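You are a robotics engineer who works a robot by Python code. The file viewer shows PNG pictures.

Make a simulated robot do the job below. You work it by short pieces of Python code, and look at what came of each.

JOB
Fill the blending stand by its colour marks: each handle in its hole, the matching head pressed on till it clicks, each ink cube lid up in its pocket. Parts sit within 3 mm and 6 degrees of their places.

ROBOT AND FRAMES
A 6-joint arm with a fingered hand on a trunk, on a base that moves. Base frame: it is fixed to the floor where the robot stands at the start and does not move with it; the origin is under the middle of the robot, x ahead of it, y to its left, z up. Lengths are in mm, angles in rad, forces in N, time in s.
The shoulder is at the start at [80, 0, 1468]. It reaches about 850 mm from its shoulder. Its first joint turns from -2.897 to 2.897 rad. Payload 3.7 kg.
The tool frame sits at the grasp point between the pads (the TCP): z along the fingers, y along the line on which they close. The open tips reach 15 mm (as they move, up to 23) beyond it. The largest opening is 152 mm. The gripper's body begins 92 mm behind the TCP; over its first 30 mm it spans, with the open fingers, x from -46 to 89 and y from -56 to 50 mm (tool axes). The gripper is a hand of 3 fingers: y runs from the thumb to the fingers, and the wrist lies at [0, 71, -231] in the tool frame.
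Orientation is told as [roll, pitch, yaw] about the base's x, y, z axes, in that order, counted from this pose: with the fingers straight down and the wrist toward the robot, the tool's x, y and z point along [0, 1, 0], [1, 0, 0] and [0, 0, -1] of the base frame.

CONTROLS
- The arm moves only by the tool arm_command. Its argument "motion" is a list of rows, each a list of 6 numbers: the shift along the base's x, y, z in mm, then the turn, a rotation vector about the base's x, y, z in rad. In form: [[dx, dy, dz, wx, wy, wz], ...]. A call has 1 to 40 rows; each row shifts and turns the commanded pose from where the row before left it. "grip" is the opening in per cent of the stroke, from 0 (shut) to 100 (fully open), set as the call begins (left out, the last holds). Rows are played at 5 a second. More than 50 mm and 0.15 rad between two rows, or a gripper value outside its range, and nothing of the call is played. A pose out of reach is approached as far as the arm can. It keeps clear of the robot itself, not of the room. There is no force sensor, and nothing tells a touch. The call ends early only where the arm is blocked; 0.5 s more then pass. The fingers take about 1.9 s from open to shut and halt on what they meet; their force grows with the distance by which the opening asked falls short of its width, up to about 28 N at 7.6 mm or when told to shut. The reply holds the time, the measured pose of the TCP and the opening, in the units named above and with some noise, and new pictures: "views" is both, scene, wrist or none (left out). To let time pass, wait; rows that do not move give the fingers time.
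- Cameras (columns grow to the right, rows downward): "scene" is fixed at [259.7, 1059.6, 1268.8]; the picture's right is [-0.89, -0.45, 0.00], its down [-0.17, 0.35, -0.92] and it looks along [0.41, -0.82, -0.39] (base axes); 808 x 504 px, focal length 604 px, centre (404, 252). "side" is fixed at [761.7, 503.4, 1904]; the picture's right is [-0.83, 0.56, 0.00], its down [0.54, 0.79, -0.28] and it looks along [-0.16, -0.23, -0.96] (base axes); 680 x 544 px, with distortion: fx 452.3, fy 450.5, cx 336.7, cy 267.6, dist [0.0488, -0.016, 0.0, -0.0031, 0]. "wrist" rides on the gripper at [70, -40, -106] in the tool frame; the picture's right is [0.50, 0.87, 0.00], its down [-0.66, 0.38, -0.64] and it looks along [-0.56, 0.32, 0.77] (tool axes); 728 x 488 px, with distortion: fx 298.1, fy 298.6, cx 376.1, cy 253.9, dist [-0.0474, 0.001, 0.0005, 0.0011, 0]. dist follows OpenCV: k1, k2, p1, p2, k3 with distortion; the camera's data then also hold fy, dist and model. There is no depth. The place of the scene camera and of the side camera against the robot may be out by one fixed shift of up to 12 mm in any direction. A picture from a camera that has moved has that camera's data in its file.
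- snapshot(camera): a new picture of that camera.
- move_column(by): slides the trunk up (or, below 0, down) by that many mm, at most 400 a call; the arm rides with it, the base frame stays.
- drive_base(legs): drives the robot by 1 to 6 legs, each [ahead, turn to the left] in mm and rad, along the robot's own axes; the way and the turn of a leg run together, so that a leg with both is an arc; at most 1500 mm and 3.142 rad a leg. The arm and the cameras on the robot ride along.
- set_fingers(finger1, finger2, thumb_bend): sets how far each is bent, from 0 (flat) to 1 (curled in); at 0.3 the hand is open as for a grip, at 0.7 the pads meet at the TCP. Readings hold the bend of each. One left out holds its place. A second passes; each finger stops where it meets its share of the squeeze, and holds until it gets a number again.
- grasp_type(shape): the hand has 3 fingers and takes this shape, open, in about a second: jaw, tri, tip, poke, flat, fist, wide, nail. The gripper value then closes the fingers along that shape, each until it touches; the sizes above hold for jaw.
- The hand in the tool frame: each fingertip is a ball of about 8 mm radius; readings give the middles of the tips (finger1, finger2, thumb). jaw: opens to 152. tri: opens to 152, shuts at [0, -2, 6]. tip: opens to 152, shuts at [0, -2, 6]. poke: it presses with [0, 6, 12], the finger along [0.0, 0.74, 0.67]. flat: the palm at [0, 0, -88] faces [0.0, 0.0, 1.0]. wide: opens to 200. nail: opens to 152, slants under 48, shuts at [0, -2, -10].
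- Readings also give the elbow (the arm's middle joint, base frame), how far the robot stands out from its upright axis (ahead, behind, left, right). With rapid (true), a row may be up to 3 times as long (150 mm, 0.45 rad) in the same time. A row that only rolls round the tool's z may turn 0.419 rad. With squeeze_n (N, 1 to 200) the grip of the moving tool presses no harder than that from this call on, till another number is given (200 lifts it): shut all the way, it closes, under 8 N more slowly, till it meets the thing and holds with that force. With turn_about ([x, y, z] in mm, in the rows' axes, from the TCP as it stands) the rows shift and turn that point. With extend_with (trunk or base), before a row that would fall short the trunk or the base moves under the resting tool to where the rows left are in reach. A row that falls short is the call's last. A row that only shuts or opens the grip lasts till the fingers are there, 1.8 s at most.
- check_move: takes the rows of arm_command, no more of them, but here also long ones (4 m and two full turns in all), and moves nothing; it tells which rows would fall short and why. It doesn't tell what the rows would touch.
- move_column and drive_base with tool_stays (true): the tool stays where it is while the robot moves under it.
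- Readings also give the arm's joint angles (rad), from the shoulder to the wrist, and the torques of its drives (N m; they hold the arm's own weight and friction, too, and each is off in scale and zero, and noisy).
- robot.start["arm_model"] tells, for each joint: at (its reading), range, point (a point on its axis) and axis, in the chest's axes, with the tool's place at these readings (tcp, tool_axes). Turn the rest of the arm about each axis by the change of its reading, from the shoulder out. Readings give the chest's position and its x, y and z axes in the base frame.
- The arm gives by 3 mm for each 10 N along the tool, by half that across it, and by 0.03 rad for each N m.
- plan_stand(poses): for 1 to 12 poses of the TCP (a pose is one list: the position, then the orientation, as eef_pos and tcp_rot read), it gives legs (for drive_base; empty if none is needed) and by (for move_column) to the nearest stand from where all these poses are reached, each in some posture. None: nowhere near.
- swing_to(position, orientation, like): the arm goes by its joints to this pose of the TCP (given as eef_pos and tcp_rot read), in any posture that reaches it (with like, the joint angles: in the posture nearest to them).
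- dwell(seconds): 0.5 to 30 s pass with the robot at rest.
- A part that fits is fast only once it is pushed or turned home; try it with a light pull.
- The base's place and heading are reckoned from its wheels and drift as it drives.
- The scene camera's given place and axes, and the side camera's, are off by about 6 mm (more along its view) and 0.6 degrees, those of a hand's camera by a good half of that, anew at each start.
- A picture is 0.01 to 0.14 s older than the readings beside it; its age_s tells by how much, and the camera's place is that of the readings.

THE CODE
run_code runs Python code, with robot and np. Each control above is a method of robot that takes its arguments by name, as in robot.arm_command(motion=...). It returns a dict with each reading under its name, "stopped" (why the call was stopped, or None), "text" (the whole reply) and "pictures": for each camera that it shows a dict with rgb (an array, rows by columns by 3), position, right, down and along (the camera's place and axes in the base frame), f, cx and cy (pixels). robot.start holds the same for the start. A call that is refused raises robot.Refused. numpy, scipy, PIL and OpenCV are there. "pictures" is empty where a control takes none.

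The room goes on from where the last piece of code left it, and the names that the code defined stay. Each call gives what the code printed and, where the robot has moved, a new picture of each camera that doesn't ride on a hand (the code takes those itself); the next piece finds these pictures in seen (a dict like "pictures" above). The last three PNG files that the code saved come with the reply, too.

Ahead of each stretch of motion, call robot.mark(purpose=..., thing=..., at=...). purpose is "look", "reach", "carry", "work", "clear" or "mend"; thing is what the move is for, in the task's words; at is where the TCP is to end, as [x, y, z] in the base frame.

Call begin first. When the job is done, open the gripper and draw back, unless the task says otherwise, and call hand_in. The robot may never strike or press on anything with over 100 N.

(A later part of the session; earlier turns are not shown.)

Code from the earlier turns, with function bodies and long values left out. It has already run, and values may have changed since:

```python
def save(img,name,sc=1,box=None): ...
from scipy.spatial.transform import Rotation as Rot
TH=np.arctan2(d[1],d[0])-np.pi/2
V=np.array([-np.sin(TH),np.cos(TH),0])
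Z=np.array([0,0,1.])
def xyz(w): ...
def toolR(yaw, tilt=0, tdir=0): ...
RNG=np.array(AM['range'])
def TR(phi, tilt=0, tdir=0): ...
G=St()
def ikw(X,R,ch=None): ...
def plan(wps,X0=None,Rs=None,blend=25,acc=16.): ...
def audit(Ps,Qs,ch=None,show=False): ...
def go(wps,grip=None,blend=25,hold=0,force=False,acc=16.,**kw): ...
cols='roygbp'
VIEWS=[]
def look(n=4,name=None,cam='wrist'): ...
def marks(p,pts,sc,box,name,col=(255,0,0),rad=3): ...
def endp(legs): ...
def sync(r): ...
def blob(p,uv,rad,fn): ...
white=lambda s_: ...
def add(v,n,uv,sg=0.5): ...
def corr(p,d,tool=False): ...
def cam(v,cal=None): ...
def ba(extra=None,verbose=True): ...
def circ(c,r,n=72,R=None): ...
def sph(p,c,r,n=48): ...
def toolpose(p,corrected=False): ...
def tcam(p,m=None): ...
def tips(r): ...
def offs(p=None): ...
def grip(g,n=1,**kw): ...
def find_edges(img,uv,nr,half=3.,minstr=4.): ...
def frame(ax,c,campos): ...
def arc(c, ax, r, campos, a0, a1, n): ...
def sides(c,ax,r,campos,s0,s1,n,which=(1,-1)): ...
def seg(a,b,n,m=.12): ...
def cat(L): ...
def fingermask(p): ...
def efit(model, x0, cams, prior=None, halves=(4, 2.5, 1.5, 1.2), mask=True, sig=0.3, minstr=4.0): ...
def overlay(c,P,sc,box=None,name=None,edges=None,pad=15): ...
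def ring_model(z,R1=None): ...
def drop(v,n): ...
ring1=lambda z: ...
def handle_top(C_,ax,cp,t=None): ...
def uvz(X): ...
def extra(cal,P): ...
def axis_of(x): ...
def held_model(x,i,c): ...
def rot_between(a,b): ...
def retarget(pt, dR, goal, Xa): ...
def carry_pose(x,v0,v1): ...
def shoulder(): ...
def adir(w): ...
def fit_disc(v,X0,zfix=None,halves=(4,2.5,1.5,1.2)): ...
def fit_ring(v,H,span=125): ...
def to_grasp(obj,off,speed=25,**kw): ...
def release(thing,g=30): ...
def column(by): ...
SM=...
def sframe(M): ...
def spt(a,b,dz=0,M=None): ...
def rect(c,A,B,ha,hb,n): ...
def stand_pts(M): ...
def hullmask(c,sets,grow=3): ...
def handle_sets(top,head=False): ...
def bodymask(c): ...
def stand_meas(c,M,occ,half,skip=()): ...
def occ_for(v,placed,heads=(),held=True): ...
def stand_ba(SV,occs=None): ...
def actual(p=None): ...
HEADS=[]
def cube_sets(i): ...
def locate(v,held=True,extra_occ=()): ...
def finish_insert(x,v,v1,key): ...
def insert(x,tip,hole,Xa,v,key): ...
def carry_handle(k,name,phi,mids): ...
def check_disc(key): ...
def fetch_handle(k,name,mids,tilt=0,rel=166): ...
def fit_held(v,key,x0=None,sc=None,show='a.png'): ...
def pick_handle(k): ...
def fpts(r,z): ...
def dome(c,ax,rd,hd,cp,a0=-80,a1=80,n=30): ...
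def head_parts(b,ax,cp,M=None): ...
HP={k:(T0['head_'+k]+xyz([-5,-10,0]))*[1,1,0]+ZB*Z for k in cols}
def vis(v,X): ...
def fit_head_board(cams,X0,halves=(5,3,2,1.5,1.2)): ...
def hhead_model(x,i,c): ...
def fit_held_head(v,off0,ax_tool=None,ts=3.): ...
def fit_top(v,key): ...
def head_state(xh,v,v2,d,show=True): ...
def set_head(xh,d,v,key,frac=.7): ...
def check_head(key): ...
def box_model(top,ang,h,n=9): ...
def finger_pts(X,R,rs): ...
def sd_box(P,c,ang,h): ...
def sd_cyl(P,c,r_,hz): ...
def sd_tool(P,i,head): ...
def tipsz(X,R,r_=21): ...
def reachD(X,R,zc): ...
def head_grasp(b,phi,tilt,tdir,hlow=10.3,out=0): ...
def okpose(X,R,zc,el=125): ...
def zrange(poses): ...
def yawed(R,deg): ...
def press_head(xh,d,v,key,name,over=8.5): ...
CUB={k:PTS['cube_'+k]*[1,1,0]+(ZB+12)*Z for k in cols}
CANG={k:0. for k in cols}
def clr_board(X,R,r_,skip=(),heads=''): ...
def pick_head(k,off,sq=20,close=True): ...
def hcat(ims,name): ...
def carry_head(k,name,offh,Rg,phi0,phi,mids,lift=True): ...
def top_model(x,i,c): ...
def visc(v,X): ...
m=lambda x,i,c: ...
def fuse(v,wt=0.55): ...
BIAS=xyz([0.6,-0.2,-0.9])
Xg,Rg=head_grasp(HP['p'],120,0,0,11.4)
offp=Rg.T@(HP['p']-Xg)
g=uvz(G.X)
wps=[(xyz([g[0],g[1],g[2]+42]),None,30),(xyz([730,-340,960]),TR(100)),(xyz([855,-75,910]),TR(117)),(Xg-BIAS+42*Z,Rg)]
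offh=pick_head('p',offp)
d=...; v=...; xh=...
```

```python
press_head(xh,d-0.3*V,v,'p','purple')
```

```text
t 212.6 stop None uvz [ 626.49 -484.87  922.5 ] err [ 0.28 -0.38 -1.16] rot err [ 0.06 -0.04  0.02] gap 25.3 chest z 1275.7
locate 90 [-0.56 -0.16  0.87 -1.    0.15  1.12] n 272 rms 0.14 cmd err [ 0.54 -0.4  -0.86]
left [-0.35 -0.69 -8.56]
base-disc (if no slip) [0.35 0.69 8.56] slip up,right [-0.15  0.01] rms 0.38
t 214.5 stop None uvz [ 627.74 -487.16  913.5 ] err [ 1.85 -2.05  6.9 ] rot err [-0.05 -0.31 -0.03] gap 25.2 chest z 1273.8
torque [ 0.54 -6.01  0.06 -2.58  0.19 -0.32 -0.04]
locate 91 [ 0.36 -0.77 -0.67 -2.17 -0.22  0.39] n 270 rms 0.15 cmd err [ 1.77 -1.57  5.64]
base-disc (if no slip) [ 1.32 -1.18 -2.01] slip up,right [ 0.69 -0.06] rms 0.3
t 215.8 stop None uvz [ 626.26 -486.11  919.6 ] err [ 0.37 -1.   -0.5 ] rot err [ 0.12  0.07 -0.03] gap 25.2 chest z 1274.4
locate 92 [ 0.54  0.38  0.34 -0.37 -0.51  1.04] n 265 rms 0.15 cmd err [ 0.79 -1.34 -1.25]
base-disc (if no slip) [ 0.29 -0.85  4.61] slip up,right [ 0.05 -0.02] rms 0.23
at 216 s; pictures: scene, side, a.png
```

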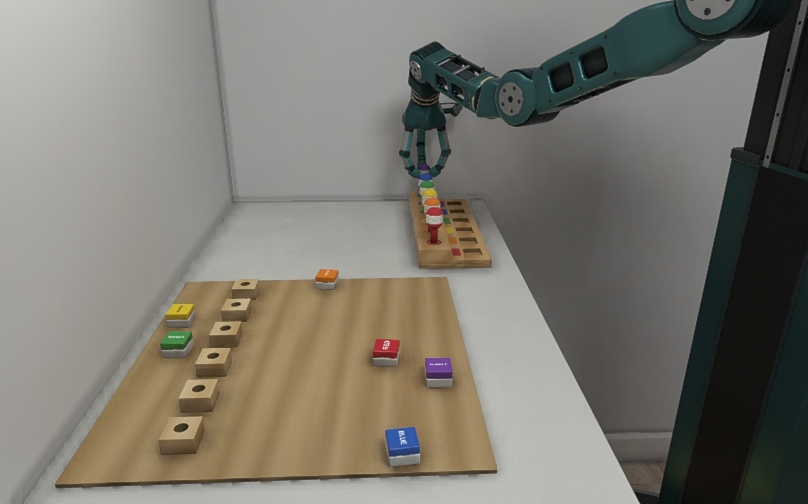

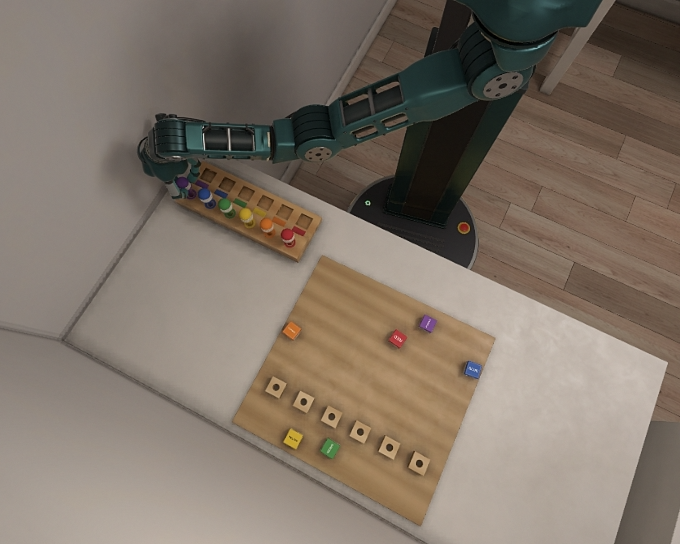

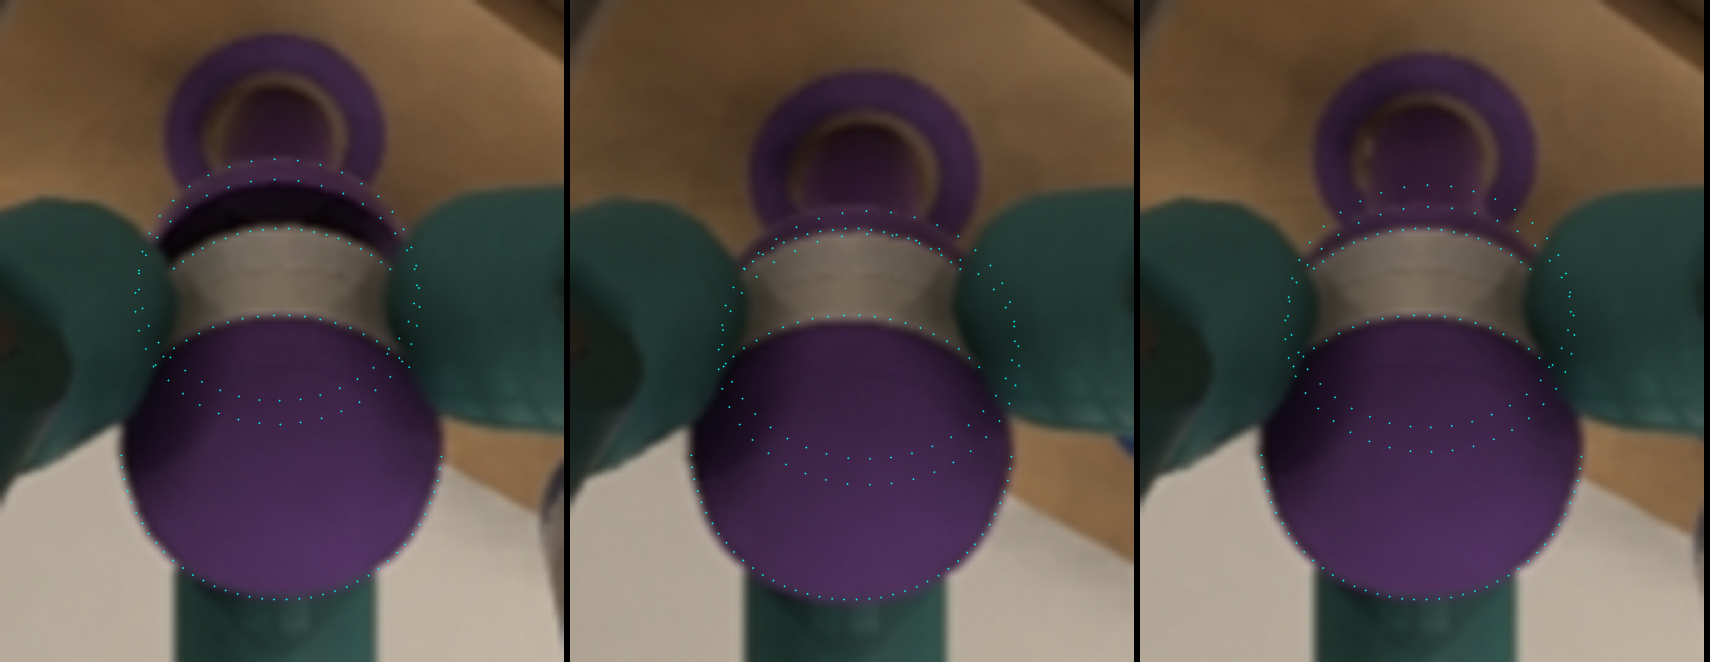

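```python
r=go([(G.X+[0,0,-5.2],None,5)],blend=0); release('purple head',28); HEADS.append(5); check_head('p')
print(uvz(G.X), G.last['text'][:900])
import inspect
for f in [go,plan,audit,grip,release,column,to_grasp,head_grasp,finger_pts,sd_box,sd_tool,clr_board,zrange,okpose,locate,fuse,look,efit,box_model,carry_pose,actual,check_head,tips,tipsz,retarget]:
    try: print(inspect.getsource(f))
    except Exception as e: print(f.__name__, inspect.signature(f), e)
```

```text
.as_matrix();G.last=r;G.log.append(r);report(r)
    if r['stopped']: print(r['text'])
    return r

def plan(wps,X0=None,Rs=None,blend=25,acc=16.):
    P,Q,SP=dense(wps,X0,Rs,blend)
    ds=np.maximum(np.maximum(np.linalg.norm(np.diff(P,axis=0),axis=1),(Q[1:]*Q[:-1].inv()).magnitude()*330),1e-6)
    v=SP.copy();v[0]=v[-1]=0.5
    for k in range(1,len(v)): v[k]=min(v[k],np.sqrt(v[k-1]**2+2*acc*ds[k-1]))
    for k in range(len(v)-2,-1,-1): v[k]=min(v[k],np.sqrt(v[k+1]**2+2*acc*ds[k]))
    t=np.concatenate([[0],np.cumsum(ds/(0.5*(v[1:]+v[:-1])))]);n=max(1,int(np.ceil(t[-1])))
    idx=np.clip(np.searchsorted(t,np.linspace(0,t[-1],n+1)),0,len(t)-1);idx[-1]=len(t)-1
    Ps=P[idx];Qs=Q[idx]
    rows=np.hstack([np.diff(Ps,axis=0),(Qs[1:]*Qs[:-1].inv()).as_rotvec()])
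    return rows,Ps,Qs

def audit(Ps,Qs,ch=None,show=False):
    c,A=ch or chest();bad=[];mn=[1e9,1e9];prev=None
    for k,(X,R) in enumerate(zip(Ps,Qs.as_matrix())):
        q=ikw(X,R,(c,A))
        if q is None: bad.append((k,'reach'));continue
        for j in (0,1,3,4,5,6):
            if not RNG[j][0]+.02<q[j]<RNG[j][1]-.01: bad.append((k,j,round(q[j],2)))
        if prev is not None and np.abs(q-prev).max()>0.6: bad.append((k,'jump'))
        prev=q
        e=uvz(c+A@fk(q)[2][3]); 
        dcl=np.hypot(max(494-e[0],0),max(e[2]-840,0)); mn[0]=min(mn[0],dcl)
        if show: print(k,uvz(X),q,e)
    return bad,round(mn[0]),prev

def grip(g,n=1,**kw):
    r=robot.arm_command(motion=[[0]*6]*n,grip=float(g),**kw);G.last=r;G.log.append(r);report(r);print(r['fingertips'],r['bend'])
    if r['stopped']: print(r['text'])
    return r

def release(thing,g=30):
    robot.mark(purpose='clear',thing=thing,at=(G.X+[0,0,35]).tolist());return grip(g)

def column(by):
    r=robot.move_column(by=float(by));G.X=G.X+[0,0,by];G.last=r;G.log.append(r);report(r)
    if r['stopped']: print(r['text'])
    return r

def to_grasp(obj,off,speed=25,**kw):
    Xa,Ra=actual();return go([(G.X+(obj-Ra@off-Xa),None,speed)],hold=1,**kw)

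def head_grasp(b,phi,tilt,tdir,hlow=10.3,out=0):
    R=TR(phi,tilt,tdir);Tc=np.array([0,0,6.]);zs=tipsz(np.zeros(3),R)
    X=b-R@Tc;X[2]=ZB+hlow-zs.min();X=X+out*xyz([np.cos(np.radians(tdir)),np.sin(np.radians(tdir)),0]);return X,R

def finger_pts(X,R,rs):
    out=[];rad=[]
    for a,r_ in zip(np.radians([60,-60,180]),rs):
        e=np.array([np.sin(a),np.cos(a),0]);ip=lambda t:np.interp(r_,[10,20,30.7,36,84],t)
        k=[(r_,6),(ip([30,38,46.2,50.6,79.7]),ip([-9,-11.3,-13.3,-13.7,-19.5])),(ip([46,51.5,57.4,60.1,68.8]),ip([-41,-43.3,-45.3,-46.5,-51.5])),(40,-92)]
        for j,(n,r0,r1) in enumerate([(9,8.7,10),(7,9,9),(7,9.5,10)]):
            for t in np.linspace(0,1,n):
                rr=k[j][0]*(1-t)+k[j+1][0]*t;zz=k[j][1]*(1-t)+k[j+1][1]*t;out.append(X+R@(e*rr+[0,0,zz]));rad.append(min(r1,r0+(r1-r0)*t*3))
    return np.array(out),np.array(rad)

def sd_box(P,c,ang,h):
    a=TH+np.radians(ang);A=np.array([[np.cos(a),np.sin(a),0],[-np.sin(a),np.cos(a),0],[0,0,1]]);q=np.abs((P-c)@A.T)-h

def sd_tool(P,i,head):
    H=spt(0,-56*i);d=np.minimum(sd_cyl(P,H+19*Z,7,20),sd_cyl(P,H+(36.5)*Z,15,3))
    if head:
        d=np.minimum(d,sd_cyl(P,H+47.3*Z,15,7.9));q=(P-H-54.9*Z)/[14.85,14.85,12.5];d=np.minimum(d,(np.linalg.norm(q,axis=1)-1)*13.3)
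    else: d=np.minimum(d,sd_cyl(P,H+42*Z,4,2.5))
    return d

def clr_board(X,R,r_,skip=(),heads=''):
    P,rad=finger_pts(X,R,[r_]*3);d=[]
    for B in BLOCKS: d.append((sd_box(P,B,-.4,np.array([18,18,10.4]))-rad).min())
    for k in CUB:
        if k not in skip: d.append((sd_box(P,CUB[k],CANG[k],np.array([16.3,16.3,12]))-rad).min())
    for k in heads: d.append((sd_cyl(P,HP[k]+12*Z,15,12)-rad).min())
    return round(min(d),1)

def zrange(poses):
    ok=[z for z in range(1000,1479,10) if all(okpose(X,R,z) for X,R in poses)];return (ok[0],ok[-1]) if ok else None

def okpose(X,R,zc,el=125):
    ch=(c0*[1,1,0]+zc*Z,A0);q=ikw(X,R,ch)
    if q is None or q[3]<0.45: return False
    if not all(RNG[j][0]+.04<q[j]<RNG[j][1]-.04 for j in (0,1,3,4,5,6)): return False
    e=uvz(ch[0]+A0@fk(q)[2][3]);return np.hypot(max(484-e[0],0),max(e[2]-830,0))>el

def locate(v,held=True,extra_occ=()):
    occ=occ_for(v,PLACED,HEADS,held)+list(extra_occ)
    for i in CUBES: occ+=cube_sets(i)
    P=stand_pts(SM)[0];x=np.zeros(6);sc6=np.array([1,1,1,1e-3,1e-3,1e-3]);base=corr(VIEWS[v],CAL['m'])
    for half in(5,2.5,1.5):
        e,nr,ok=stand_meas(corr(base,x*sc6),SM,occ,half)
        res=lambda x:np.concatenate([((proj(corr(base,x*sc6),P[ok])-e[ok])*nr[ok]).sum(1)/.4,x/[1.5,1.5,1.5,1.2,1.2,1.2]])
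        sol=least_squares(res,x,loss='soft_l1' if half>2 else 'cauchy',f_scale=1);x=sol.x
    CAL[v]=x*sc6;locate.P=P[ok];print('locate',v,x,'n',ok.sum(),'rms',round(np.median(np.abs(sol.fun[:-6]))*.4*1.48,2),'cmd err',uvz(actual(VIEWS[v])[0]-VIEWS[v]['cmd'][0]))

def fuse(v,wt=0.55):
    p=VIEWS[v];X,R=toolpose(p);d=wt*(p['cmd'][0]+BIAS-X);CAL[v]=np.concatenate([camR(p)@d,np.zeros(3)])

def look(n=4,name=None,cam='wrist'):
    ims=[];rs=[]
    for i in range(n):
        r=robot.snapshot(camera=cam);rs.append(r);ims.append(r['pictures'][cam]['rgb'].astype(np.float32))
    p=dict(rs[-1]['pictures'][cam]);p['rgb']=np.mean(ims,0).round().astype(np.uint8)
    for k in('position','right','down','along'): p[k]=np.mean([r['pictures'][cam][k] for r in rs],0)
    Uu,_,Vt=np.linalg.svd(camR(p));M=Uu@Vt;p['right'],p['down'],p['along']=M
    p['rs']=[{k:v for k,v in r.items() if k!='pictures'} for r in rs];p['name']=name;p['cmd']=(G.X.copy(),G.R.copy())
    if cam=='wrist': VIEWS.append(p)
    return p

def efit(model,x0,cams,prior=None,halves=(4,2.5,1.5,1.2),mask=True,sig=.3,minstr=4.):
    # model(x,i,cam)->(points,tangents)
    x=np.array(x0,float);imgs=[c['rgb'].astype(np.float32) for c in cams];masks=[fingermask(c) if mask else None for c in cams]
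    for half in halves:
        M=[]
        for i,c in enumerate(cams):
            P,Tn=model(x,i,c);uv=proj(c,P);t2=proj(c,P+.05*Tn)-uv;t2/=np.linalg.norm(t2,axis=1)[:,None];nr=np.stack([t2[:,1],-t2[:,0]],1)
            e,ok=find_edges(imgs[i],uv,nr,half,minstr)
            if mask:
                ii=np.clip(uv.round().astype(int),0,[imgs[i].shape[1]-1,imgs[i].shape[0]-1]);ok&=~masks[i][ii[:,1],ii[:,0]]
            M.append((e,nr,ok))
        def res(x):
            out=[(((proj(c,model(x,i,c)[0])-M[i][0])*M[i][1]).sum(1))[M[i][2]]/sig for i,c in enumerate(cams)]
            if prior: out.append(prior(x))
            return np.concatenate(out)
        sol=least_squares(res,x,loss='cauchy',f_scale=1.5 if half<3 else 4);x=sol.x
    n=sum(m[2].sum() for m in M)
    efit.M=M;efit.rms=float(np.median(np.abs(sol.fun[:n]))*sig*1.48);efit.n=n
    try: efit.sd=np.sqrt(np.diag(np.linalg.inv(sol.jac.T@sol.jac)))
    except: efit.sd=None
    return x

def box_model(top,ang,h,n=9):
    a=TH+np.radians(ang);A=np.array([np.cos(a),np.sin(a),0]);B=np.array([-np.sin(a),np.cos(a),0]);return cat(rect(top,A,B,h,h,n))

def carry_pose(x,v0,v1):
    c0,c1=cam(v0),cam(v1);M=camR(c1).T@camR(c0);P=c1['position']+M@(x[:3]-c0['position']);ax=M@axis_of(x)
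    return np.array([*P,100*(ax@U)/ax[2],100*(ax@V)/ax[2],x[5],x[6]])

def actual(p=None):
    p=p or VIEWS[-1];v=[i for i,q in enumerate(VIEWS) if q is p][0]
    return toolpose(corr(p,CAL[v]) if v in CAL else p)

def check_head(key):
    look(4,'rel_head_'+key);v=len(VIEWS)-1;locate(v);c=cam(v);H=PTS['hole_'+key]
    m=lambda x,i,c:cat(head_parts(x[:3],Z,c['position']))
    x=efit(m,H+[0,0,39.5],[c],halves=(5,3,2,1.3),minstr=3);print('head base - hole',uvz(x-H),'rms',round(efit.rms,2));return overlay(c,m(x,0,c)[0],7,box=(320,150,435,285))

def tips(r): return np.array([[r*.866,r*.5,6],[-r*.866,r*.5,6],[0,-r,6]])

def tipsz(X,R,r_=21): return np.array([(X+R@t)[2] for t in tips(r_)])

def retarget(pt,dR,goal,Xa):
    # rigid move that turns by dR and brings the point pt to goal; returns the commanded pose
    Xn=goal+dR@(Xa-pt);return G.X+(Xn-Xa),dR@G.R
at 218 s; pictures: scene, side
```

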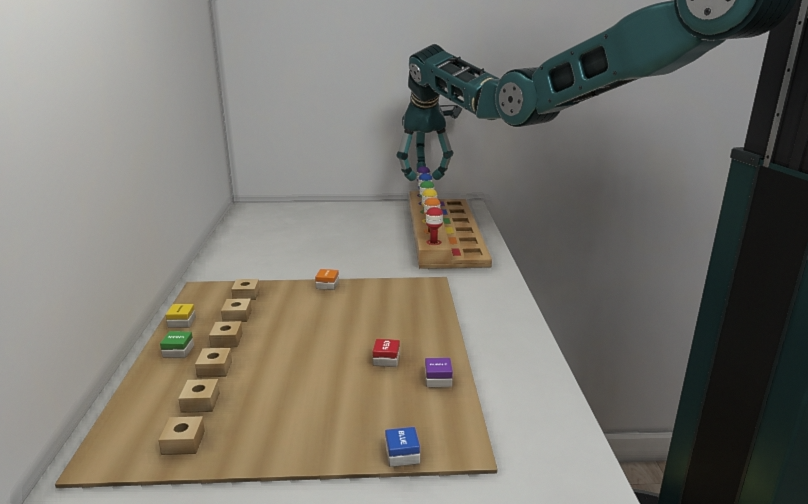

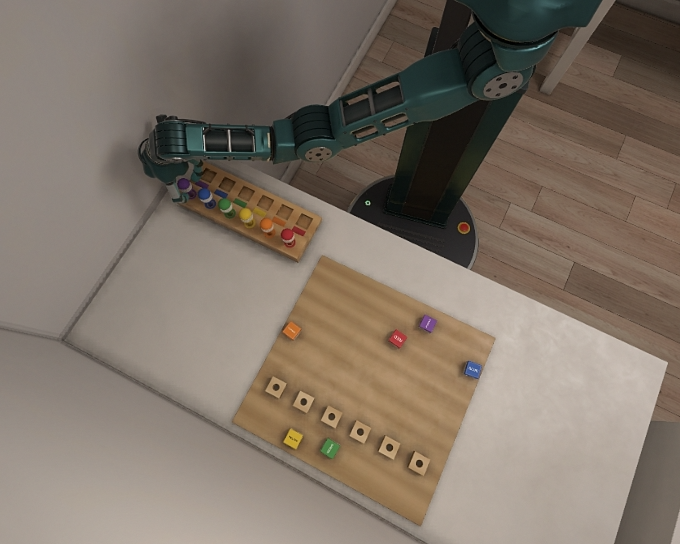

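```python
print(uvz(G.X), G.last['text'][:1500])
im=check_head('p');hcat([im],'a.png')
save(VIEWS[-1]['rgb'],'b.png',2)
print(SM)
```

```text
[ 625.89 -485.11  914.9 ] time: 217.8
eef_pos: [784.3, -123.0, 914.4]
tcp_rot: [0.006, 0.002, 2.127]
finger_gap: 41.5
shape: jaw
bend: [0.59, 0.59, 0.59]
fingertips: [[25.4, 15.0, 5.8], [-24.7, 14.7, 5.9], [-0.1, -29.3, 6.9]]
joint angles: [1.159, 0.99, 0.0, 0.822, -0.365, -1.211, -2.583]
joint torques: [0.4, 17.79, -0.05, 4.92, -0.35, 0.37, -0.05]
elbow: [514.2, 57.9, 1119.6]
joints allow a turn about the tool's z of: [0.524, -0.349]
trunk travel left (down, up): [-637.0, 203.0]
robot x, y, heading: [181.8, 148.5, 0.681]
stands out: [366.0, 268.0, 304.0, 662.0]
chest position: [182.0, 147.8, 1274.4]
chest axes: [[0.7765, 0.6302, 0.0], [-0.6302, 0.7765, 0.0002], [0.0001, -0.0001, 1.0]]
locate 94 [ 0.51  0.22  0.32  0.   -1.15 -0.45] n 268 rms 0.16 cmd err [ 1.1  -1.55 -0.81]
head base - hole [ 0.29  0.21 38.65] rms 0.17
{'x': np.float64(651.6282984080174), 'y': np.float64(126.8119984509066), 'ang': np.float64(-0.7629069248658078), 'zh': np.float64(857.7288616153048), 'pitch': np.float64(56.00706576969442), 'pu': np.float64(-71.07671019309852), 'ps': np.float64(16.739612951499062), 'dz': np.float64(20.08785090121223), 'mu': np.float64(-41.066192153067824), 'ma': np.float64(7.473434090736355), 'mb': np.float64(17.006898878442477), 'ro': np.float64(13.974762500110423), 'ri': np.float64(7.328458102722894), 'back': np.float64(28.935119355542213), 'lowf': np.float64(-101.0692941188685), 'end': np.float64(35.19025003490821)}
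at 218 s; pictures: a.png, b.png
```

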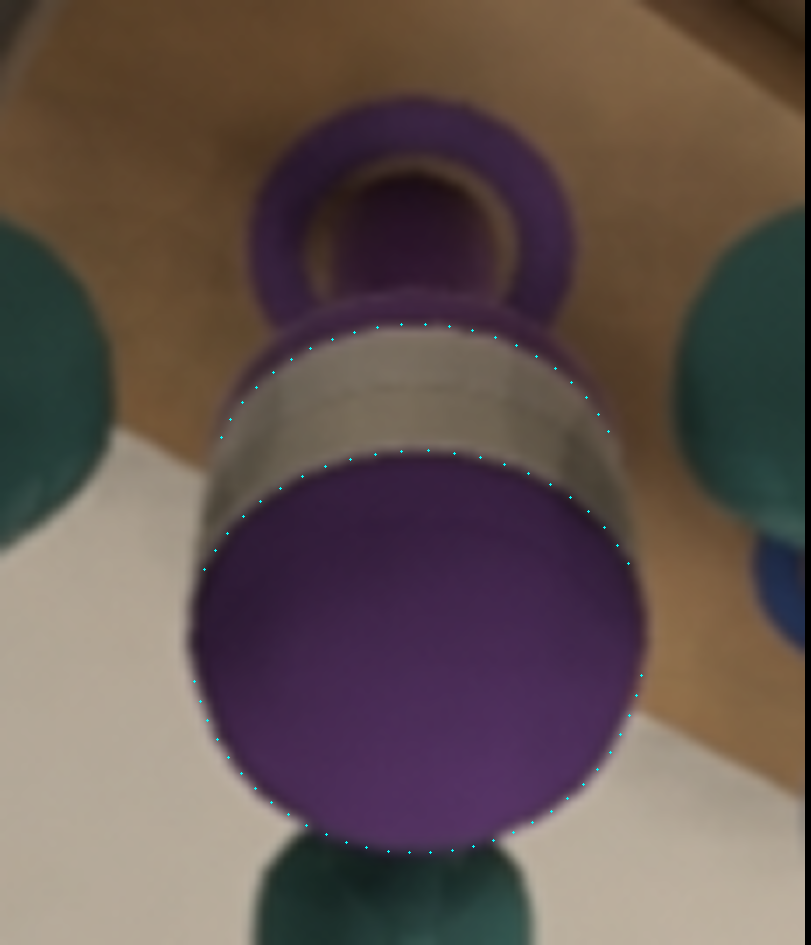

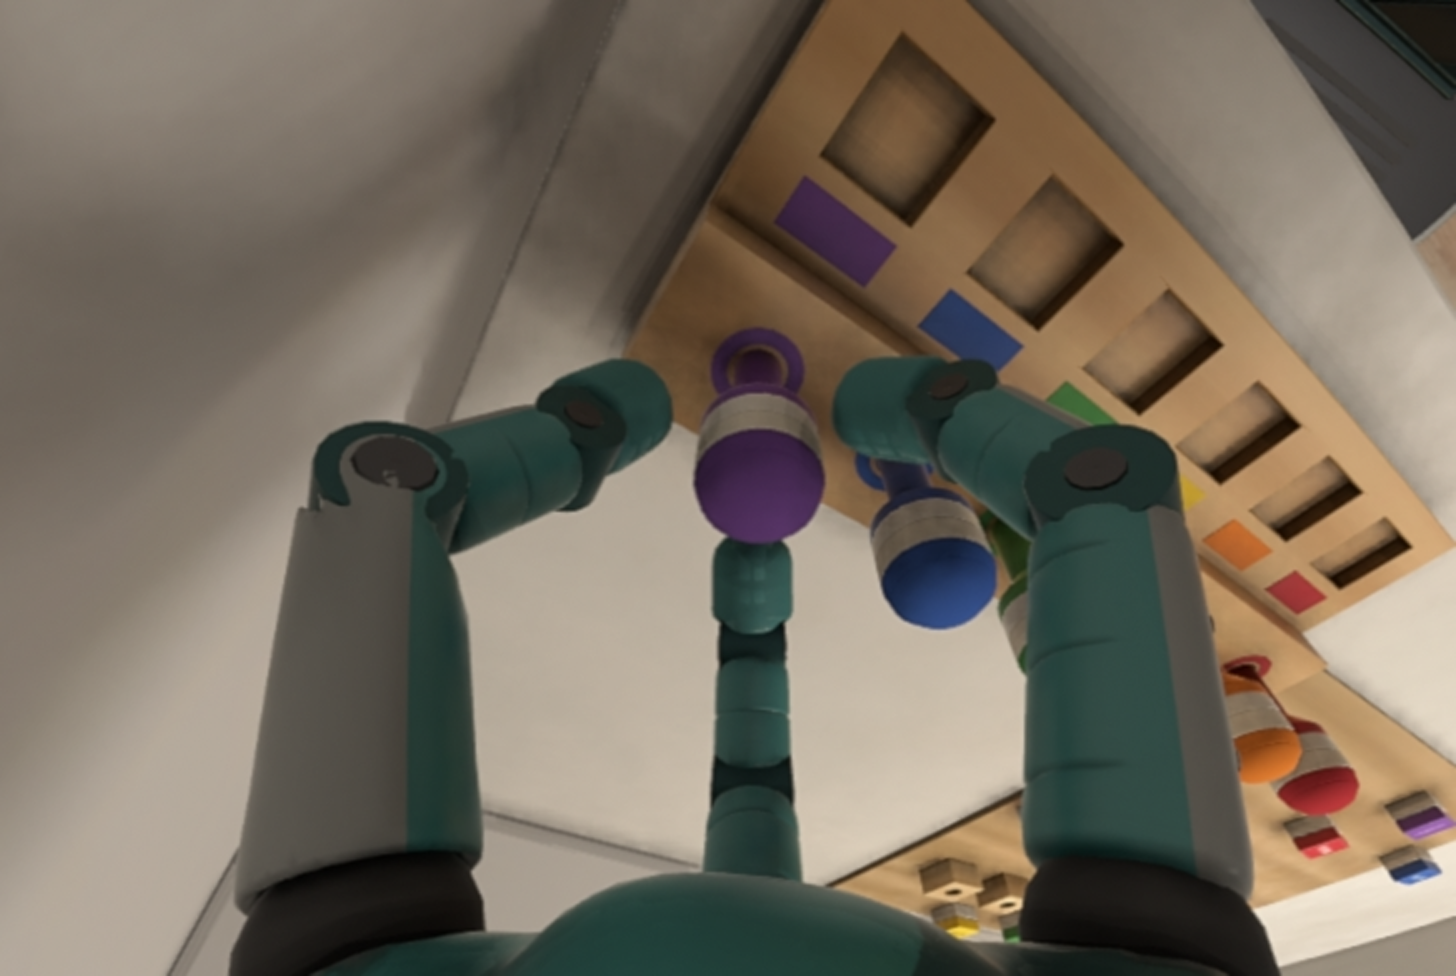

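```python
v=len(VIEWS)-1;c=cam(v);O,A,B=sframe(SM)
PK=[spt(SM['pu'],-56*i,-SM['dz']) for i in range(6)]
def m(x,i,c): return cat([seg(PK[k]+SM['ps']*B-10*A-x[0]*Z,PK[k]+SM['ps']*B+10*A-x[0]*Z,9) for k in (5,4,3,2)])
for d0 in (6,8,10,12):
    x=efit(m,[d0],[c],halves=(3,2,1.3),mask=False,minstr=2);print(d0,x,efit.rms,efit.n)
P=np.vstack([cat(rect(PK[k]-x[0]*Z,A,B,SM['ps'],SM['ps'],9))[0] for k in(5,4,3)]+[cat(rect(PK[k],A,B,SM['ps'],SM['ps'],9))[0] for k in(5,4,3)])
im=overlay(c,P,7,box=(400,5,620,215));hcat([im],'a.png')
```

```text
6 [7.99] 0.11385901928205938 30
8 [7.99] 0.11385938540064248 30
10 [7.99] 0.11385569736166762 30
12 [12.46] 0.38469158602984715 24
at 218 s; pictures: a.png
```

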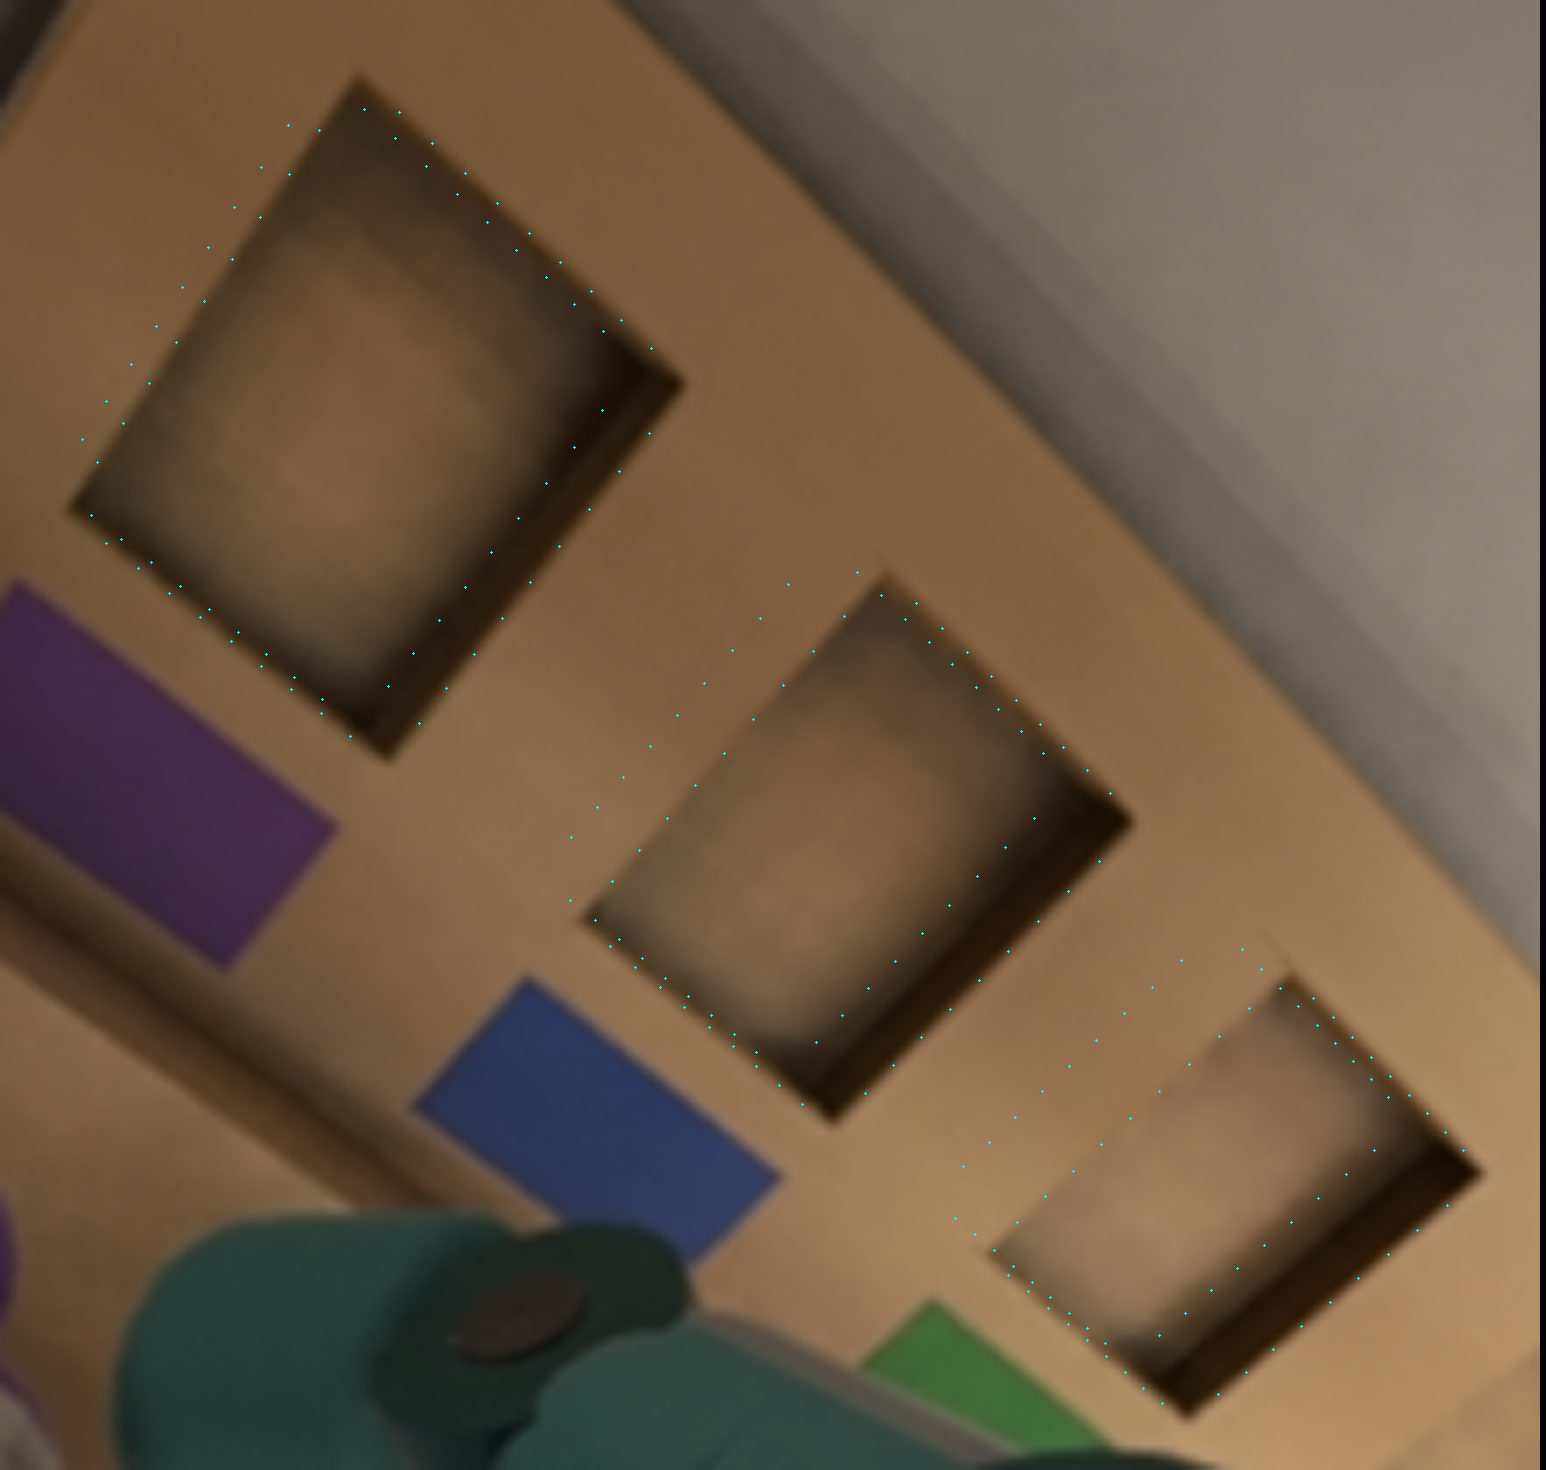

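```python
SA=SM['ang']
def Rz(deg): return Rot.from_rotvec([0,0,np.radians(deg)]).as_matrix()
def cframe(ang): return Rz(np.degrees(TH)+ang)   # columns: cube axes in base
FE=[np.array([np.sin(a),np.cos(a),0]) for a in np.radians([60,-60,180])]
def contacts(X,R,top,ang,rb=7.2,h=15.7):
    C=cframe(ang);out=[]
    for e in FE:
        rr=np.arange(50,4,-.05);P=(X+np.outer(rr,R@e)+R@[0,0,6.]-top)@C
        d=np.linalg.norm(np.maximum(np.abs(P[:,:2])-h,0),axis=1);k=np.argmax(d<=rb)
        out.append((rr[k],*P[k]))
    return np.array(out)   # r, x,y,z of ball in cube frame (z from top)
def cube_grasp(top,ang,rel,tilt,tdir,sh,hi=4.):
    R=TR(ang+rel,tilt,ang+tdir);C=cframe(ang);X=top+C@[sh[0],sh[1],-5]-R@[0,0,6.]
    for _ in range(3): X=X+Z*(-hi-contacts(X,R,top,ang)[:,3].max())
    return X,R
def place_of(X,R,top,ang,i,k,d):
    dR=Rz(SA+90*k-ang);return PK[i]+(24-d)*Z+dR@(X-top),dR@R
def fpts(X,R,rs):
    P,rad=finger_pts(X,R,rs);return P,rad-1.
def clr_stand(X,R,rs,i,nb=()):
    P,rad=fpts(X,R,rs);o={}
    o['step']=(sd_box(P,spt(0,-140,-15),SA,np.array([29,176,15]))-rad).min()
    o['plate']=((P[:,2]-PK[i][2])[[0,23,46]]-8).min()
    o['tool']=min((sd_tool(P,j,True)-rad).min() for j in range(6))
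    for j in nb: o['nb%d'%j]=(sd_box(P,PK[j]+4*Z,SA,np.array([16.5,16.5,12]))-rad).min()
    return {k:round(float(v),1) for k,v in o.items()}
TOP={k:np.array([CUB[k][0],CUB[k][1],848.]) for k in CUB}
np.set_printoptions(precision=1,suppress=True,linewidth=160)
def study(k,rel,tilt,tdir,sh,ks,d=8,hi=4.):
    i=cols.index(k);X,R=cube_grasp(TOP[k],CANG[k],rel,tilt,tdir,sh,hi);cs=contacts(X,R,TOP[k],CANG[k])
    print(k,'rel',rel,'tilt',tilt,tdir,'sh',sh,'pick trunk',zrange([(X,R)]),'w/ hover',zrange([(X,R),(X+42*Z,R)]),'clr',clr_board(X,R,36,skip=k),'\n  contacts',cs.ravel())
    for kk in ks:
        Xp,Rp=place_of(X,R,TOP[k],CANG[k],i,kk,d);nb=[j for j in(i-1,i+1) if 0<=j<6]
        print('   place phi',rel+90*kk,'trunk',zrange([(Xp,Rp),(Xp+45*Z,Rp)]),'held',clr_stand(Xp,Rp,cs[:,0],i,nb),'open',clr_stand(Xp,Rp,[cs[:,0].max()+2.5]*3,i,nb))
for k in 'robp':
    study(k,90,4,0,(0,-3),[0],hi=3.5)
    study(k,90,0,0,(0,-3),[0,-1],hi=4.5)
```

```text
r rel 90 tilt 4 0 sh (0, -3) pick trunk (1430, 1460) w/ hover None clr 5.4 
  contacts [ 30.9  22.5  18.1  -3.5  20.4   4.6 -22.9  -4.7  24.  -22.9   4.   -6.7]
   place phi 90 trunk None held {'step': 5.3, 'plate': 1.3, 'tool': 22.2, 'nb1': -0.5} open {'step': 3.9, 'plate': 0.7, 'tool': 22.2, 'nb1': -8.2}
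r rel 90 tilt 0 0 sh (0, -3) pick trunk (1420, 1440) w/ hover None clr 7.7 
  contacts [ 30.8  22.5  18.1  -4.5  20.4   4.6 -22.9  -4.5  23.9 -22.9   3.9  -4.5]
   place phi 90 trunk None held {'step': 3.6, 'plate': 3.5, 'tool': 19.5, 'nb1': -0.4} open {'step': 2.3, 'plate': 3.5, 'tool': 19.5, 'nb1': -8.1}
   place phi 0 trunk None held {'step': 7.9, 'plate': 3.5, 'tool': 14.0, 'nb1': 5.2} open {'step': 6.8, 'plate': 3.5, 'tool': 12.9, 'nb1': 4.5}
o rel 90 tilt 4 0 sh (0, -3) pick trunk None w/ hover None clr 62.9 
  contacts [ 30.9  22.4  18.2  -3.5  20.5   4.7 -22.9  -4.7  24.  -22.9   3.9  -6.7]
   place phi 90 trunk None held {'step': 5.4, 'plate': 1.3, 'tool': 14.1, 'nb0': 11.2, 'nb2': -0.5} open {'step': 4.0, 'plate': 0.7, 'tool': 12.9, 'nb0': 10.8, 'nb2': -8.1}
o rel 90 tilt 0 0 sh (0, -3) pick trunk None w/ hover None clr 61.0 
  contacts [ 30.9  22.4  18.2  -4.5  20.5   4.7 -22.9  -4.5  23.9 -22.9   3.8  -4.5]
   place phi 90 trunk None held {'step': 3.7, 'plate': 3.5, 'tool': 11.7, 'nb0': 11.3, 'nb2': -0.4} open {'step': 2.4, 'plate': 3.5, 'tool': 10.5, 'nb0': 10.9, 'nb2': -8.1}
   place phi 0 trunk (1470, 1470) held {'step': 7.8, 'plate': 3.5, 'tool': 13.9, 'nb0': 0.3, 'nb2': 5.3} open {'step': 6.6, 'plate': 3.5, 'tool': 12.8, 'nb0': -5.5, 'nb2': 4.6}
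b rel 90 tilt 4 0 sh (0, -3) pick trunk (1360, 1410) w/ hover (1400, 1410) clr 64.4 
  contacts [ 25.7  22.9   8.6  -3.5  19.9  -1.1 -22.9  -5.2  27.4 -22.9  12.   -6.7]
   place phi 90 trunk None held {'step': 2.4, 'plate': 1.3, 'tool': 9.6, 'nb3': 17.9, 'nb5': -1.3} open {'step': 0.2, 'plate': 1.2, 'tool': 8.8, 'nb3': 17.8, 'nb5': -6.9}
b rel 90 tilt 0 0 sh (0, -3) pick trunk (1350, 1390) w/ hover (1390, 1390) clr 65.3 
  contacts [ 25.6  22.9   8.5  -4.5  19.9  -1.1 -22.9  -4.5  27.4 -22.9  12.   -4.5]
   place phi 90 trunk None held {'step': 0.6, 'plate': 3.5, 'tool': 7.1, 'nb3': 17.9, 'nb5': -0.7} open {'step': -1.5, 'plate': 3.5, 'tool': 6.3, 'nb3': 17.7, 'nb5': -6.2}
   place phi 0 trunk None held {'step': 14.4, 'plate': 3.5, 'tool': 20.0, 'nb3': 1.9, 'nb5': 1.1} open {'step': 13.7, 'plate': 3.5, 'tool': 19.2, 'nb3': 0.5, 'nb5': -1.3}
p rel 90 tilt 4 0 sh (0, -3) pick trunk (1450, 1470) w/ hover None clr 35.9 
  contacts [ 28.   22.9  13.1  -3.5  20.    1.8 -22.9  -5.   25.3 -22.9   7.7  -6.7]
   place phi 90 trunk None held {'step': 3.6, 'plate': 1.3, 'tool': 15.2, 'nb4': 16.7} open {'step': 2.3, 'plate': 1.0, 'tool': 13.9, 'nb4': 16.4}
p rel 90 tilt 0 0 sh (0, -3) pick trunk (1460, 1470) w/ hover None clr 35.2 
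  contacts [ 28.   22.9  13.1  -4.5  20.    1.8 -22.9  -4.5  25.3 -22.9   7.6  -4.5]
   place phi 90 trunk None held {'step': 1.8, 'plate': 3.5, 'tool': 13.2, 'nb4': 16.7} open {'step': 0.6, 'plate': 3.5, 'tool': 12.1, 'nb4': 16.5}
   place phi 0 trunk None held {'step': 13.2, 'plate': 3.5, 'tool': 25.7, 'nb4': 0.9} open {'step': 12.4, 'plate': 3.5, 'tool': 24.4, 'nb4': -2.0}
at 218 s; pictures: none, as the robot has not moved
```

```python
import types
new=['SA','Rz','cframe','FE','contacts','cube_grasp','place_of','fpts','clr_stand','TOP','study','PK','m','O','A','B','P','c','x','v','im','f']
def names(co):
    s=set(co.co_names)
    for k in co.co_consts:
        if isinstance(k,types.CodeType): s|=names(k)
    return s
for n_,f_ in list(globals().items()):
    if isinstance(f_,types.FunctionType) and f_.__globals__ is globals() and n_ not in new:
        u=[w for w in new if w in names(f_.__code__)]
        if u: print(n_,u)
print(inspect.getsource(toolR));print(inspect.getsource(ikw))
```

```text
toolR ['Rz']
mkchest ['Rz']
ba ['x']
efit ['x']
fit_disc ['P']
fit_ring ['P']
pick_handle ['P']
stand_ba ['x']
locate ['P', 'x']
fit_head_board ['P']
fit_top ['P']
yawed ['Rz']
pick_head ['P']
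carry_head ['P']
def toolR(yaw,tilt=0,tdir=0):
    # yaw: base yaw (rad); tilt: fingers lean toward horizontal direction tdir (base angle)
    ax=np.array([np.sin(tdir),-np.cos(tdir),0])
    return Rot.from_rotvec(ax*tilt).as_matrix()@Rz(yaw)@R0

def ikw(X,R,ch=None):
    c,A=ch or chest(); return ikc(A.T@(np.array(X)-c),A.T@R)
at 218 s; pictures: none, as the robot has not moved
```

```python
def Rz(a): return Rot.from_rotvec([0,0,a]).as_matrix()
def Rzd(deg): return Rz(np.radians(deg))
def cframe(ang): return Rzd(np.degrees(TH)+ang)
def place_of(X,R,top,ang,i,k,d):
    dR=Rzd(SA+90*k-ang);return PK[i]+(24-d)*Z+dR@(X-top),dR@R
np.set_printoptions(precision=3);print(np.degrees(Rot.from_matrix(TR(93)@G.R.T).as_rotvec()),ikw(G.X,G.R),G.last['joint angles'] if 'joint angles' in G.last else list(G.last.keys()));np.set_printoptions(precision=1)
for k in 'robp':
    study(k,90,4,0,(0,-3),[0],hi=3.5)
    study(k,90,0,0,(0,-3),[0,-1],hi=4.5)
```

```text
[ 0.353 -0.196 -0.   ] [ 1.158  0.978  0.     0.85  -0.364 -1.224 -2.589] [1.159, 0.99, 0.0, 0.822, -0.365, -1.211, -2.583]
r rel 90 tilt 4 0 sh (0, -3) pick trunk (1370, 1470) w/ hover (1420, 1470) clr 3.3 
  contacts [ 26.5 -22.9  10.3  -6.7  26.5  22.9  10.3  -3.5  19.9   0.  -22.9  -5.1]
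   place phi 90 trunk (1260, 1470) held {'step': 2.8, 'plate': 1.3, 'tool': 11.9, 'nb1': -1.2} open {'step': 1.5, 'plate': 1.1, 'tool': 11.5, 'nb1': -6.5}
r rel 90 tilt 0 0 sh (0, -3) pick trunk (1380, 1470) w/ hover (1420, 1470) clr 6.1 
  contacts [ 26.4 -22.9  10.2  -4.5  26.4  22.9  10.2  -4.5  19.9   0.  -22.9  -4.5]
   place phi 90 trunk (1260, 1470) held {'step': 1.0, 'plate': 3.5, 'tool': 9.4, 'nb1': -0.7} open {'step': -0.2, 'plate': 3.5, 'tool': 9.0, 'nb1': -5.9}
   place phi 0 trunk None held {'step': 16.6, 'plate': 3.5, 'tool': 22.1, 'nb1': 1.4} open {'step': 15.9, 'plate': 3.5, 'tool': 21.4, 'nb1': 0.1}
o rel 90 tilt 4 0 sh (0, -3) pick trunk (1170, 1390) w/ hover (1220, 1390) clr 57.9 
  contacts [ 26.5 -22.9  10.3  -6.7  26.5  22.9  10.3  -3.5  19.9  -0.  -22.9  -5.1]
   place phi 90 trunk (1250, 1470) held {'step': 2.8, 'plate': 1.3, 'tool': 11.9, 'nb0': 19.7, 'nb2': -1.2} open {'step': 1.5, 'plate': 1.1, 'tool': 11.5, 'nb0': 19.6, 'nb2': -6.5}
o rel 90 tilt 0 0 sh (0, -3) pick trunk (1180, 1370) w/ hover (1220, 1370) clr 55.9 
  contacts [ 26.4 -22.9  10.2  -4.5  26.4  22.9  10.2  -4.5  19.9  -0.  -22.9  -4.5]
   place phi 90 trunk (1250, 1470) held {'step': 1.0, 'plate': 3.5, 'tool': 9.4, 'nb0': 19.8, 'nb2': -0.7} open {'step': -0.2, 'plate': 3.5, 'tool': 9.0, 'nb0': 19.7, 'nb2': -5.9}
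   place phi 0 trunk None held {'step': 16.6, 'plate': 3.5, 'tool': 22.1, 'nb0': 1.4, 'nb2': 1.4} open {'step': 15.9, 'plate': 3.5, 'tool': 21.4, 'nb0': 0.1, 'nb2': 0.1}
b rel 90 tilt 4 0 sh (0, -3) pick trunk (1340, 1420) w/ hover (1390, 1420) clr 66.1 
  contacts [ 26.5 -22.9  10.3  -6.7  26.5  22.9  10.3  -3.5  19.9  -0.  -22.9  -5.1]
   place phi 90 trunk (1180, 1450) held {'step': 2.8, 'plate': 1.3, 'tool': 11.9, 'nb3': 19.7, 'nb5': -1.2} open {'step': 1.5, 'plate': 1.1, 'tool': 11.5, 'nb3': 19.6, 'nb5': -6.5}
b rel 90 tilt 0 0 sh (0, -3) pick trunk (1340, 1400) w/ hover (1390, 1400) clr 67.0 
  contacts [ 26.4 -22.9  10.2  -4.5  26.4  22.9  10.2  -4.5  19.9  -0.  -22.9  -4.5]
   place phi 90 trunk (1180, 1440) held {'step': 1.0, 'plate': 3.5, 'tool': 9.4, 'nb3': 19.8, 'nb5': -0.7} open {'step': -0.2, 'plate': 3.5, 'tool': 9.0, 'nb3': 19.7, 'nb5': -5.9}
   place phi 0 trunk None held {'step': 16.6, 'plate': 3.5, 'tool': 22.1, 'nb3': 1.4, 'nb5': 1.4} open {'step': 15.9, 'plate': 3.5, 'tool': 21.4, 'nb3': 0.1, 'nb5': 0.1}
p rel 90 tilt 4 0 sh (0, -3) pick trunk (1400, 1470) w/ hover (1450, 1470) clr 38.6 
  contacts [ 26.5 -22.9  10.3  -6.7  26.5  22.9  10.3  -3.5  19.9  -0.  -22.9  -5.1]
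   place phi 90 trunk (1120, 1380) held {'step': 2.8, 'plate': 1.3, 'tool': 11.9, 'nb4': 19.7} open {'step': 1.5, 'plate': 1.1, 'tool': 11.5, 'nb4': 19.6}
p rel 90 tilt 0 0 sh (0, -3) pick trunk (1410, 1470) w/ hover (1450, 1470) clr 38.4 
  contacts [ 26.4 -22.9  10.2  -4.5  26.4  22.9  10.2  -4.5  19.9  -0.  -22.9  -4.5]
   place phi 90 trunk (1110, 1370) held {'step': 1.0, 'plate': 3.5, 'tool': 9.4, 'nb4': 19.8} open {'step': -0.2, 'plate': 3.5, 'tool': 9.0, 'nb4': 19.7}
   place phi 0 trunk None held {'step': 16.6, 'plate': 3.5, 'tool': 22.1, 'nb4': 1.4} open {'step': 15.9, 'plate': 3.5, 'tool': 21.4, 'nb4': 0.1}
at 218 s; pictures: none, as the robot has not moved
```

```python
print(RNG)
for i,k in enumerate(cols):
    s=''
    for rel in (-150,-120,-90,-60,-30,0,30,60,90,120,150,180):
        X,R=cube_grasp(TOP[k],CANG[k],rel,0,0,(0,0));s+=f' {rel}:{zrange([(X,R)])}' if zrange([(X,R)]) else ''
    print('pick',k,s)
    s=''
    for rel in (-210,-180,-150,-120,-90,-60,-30,0,30,60,90,120):
        X,R=cube_grasp(PK[i]+16*Z,SA,rel,0,0,(0,0));s+=f' {rel}:{zrange([(X,R)])}' if zrange([(X,R)]) else ''
    print('   place',k,s)
```

```text
[[-2.9  2.9]
 [-1.2  2.2]
 [ 0.   0. ]
 [ 0.   2.6]
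 [-2.9  2.9]
 [-2.   1. ]
 [-3.   3. ]]
pick r  -150:(1310, 1470) -120:(1270, 1470) -90:(1260, 1470) -60:(1350, 1470) -30:(1410, 1450) 0:(1430, 1430) 60:(1420, 1440) 90:(1380, 1470) 120:(1280, 1470) 150:(1260, 1470) 180:(1270, 1470)
   place r  -210:(1230, 1470) -180:(1230, 1470) -150:(1300, 1470) -120:(1410, 1470) -90:(1470, 1470) 0:(1470, 1470) 30:(1410, 1470) 60:(1300, 1470) 90:(1250, 1470) 120:(1240, 1470)
pick o  -150:(1200, 1450) -120:(1160, 1400) -90:(1230, 1340) 60:(1260, 1290) 90:(1180, 1370) 120:(1180, 1420) 150:(1210, 1460) 180:(1410, 1460)
   place o  -210:(1230, 1470) -180:(1220, 1470) -150:(1300, 1470) -120:(1400, 1470) -90:(1450, 1470) -60:(1450, 1460) -30:(1450, 1460) 0:(1440, 1470) 30:(1370, 1470) 60:(1260, 1470) 90:(1250, 1470) 120:(1340, 1470)
pick y 
   place y  -210:(1220, 1470) -180:(1200, 1470) -150:(1290, 1470) -120:(1380, 1450) -90:(1410, 1410) 0:(1390, 1430) 30:(1320, 1470) 60:(1230, 1470) 90:(1240, 1470)
pick g 
   place g  -210:(1190, 1470) -180:(1170, 1470) -150:(1260, 1420) -120:(1330, 1370) 0:(1340, 1360) 30:(1260, 1420) 60:(1200, 1470) 90:(1220, 1470)
pick b  -120:(1250, 1470) -90:(1220, 1470) -60:(1290, 1430) -30:(1350, 1380) 90:(1340, 1400) 120:(1260, 1440) 150:(1230, 1470) 180:(1250, 1470)
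   place b  -210:(1150, 1440) -180:(1110, 1400) -150:(1200, 1330) 0:(1250, 1250) 30:(1190, 1340) 60:(1160, 1410) 90:(1180, 1450)
pick p  -150:(1350, 1470) -120:(1260, 1470) -90:(1270, 1470) -60:(1380, 1470) -30:(1450, 1470) 0:(1470, 1470) 30:(1470, 1470) 60:(1460, 1470) 90:(1410, 1470) 120:(1310, 1470) 150:(1260, 1470) 180:(1260, 1470)
   place p  -210:(1070, 1360) -180:(1000, 1290) -150:(1060, 1120) 30:(1000, 1200) 60:(1060, 1320) 90:(1120, 1370)
at 218 s; pictures: none, as the robot has not moved
```

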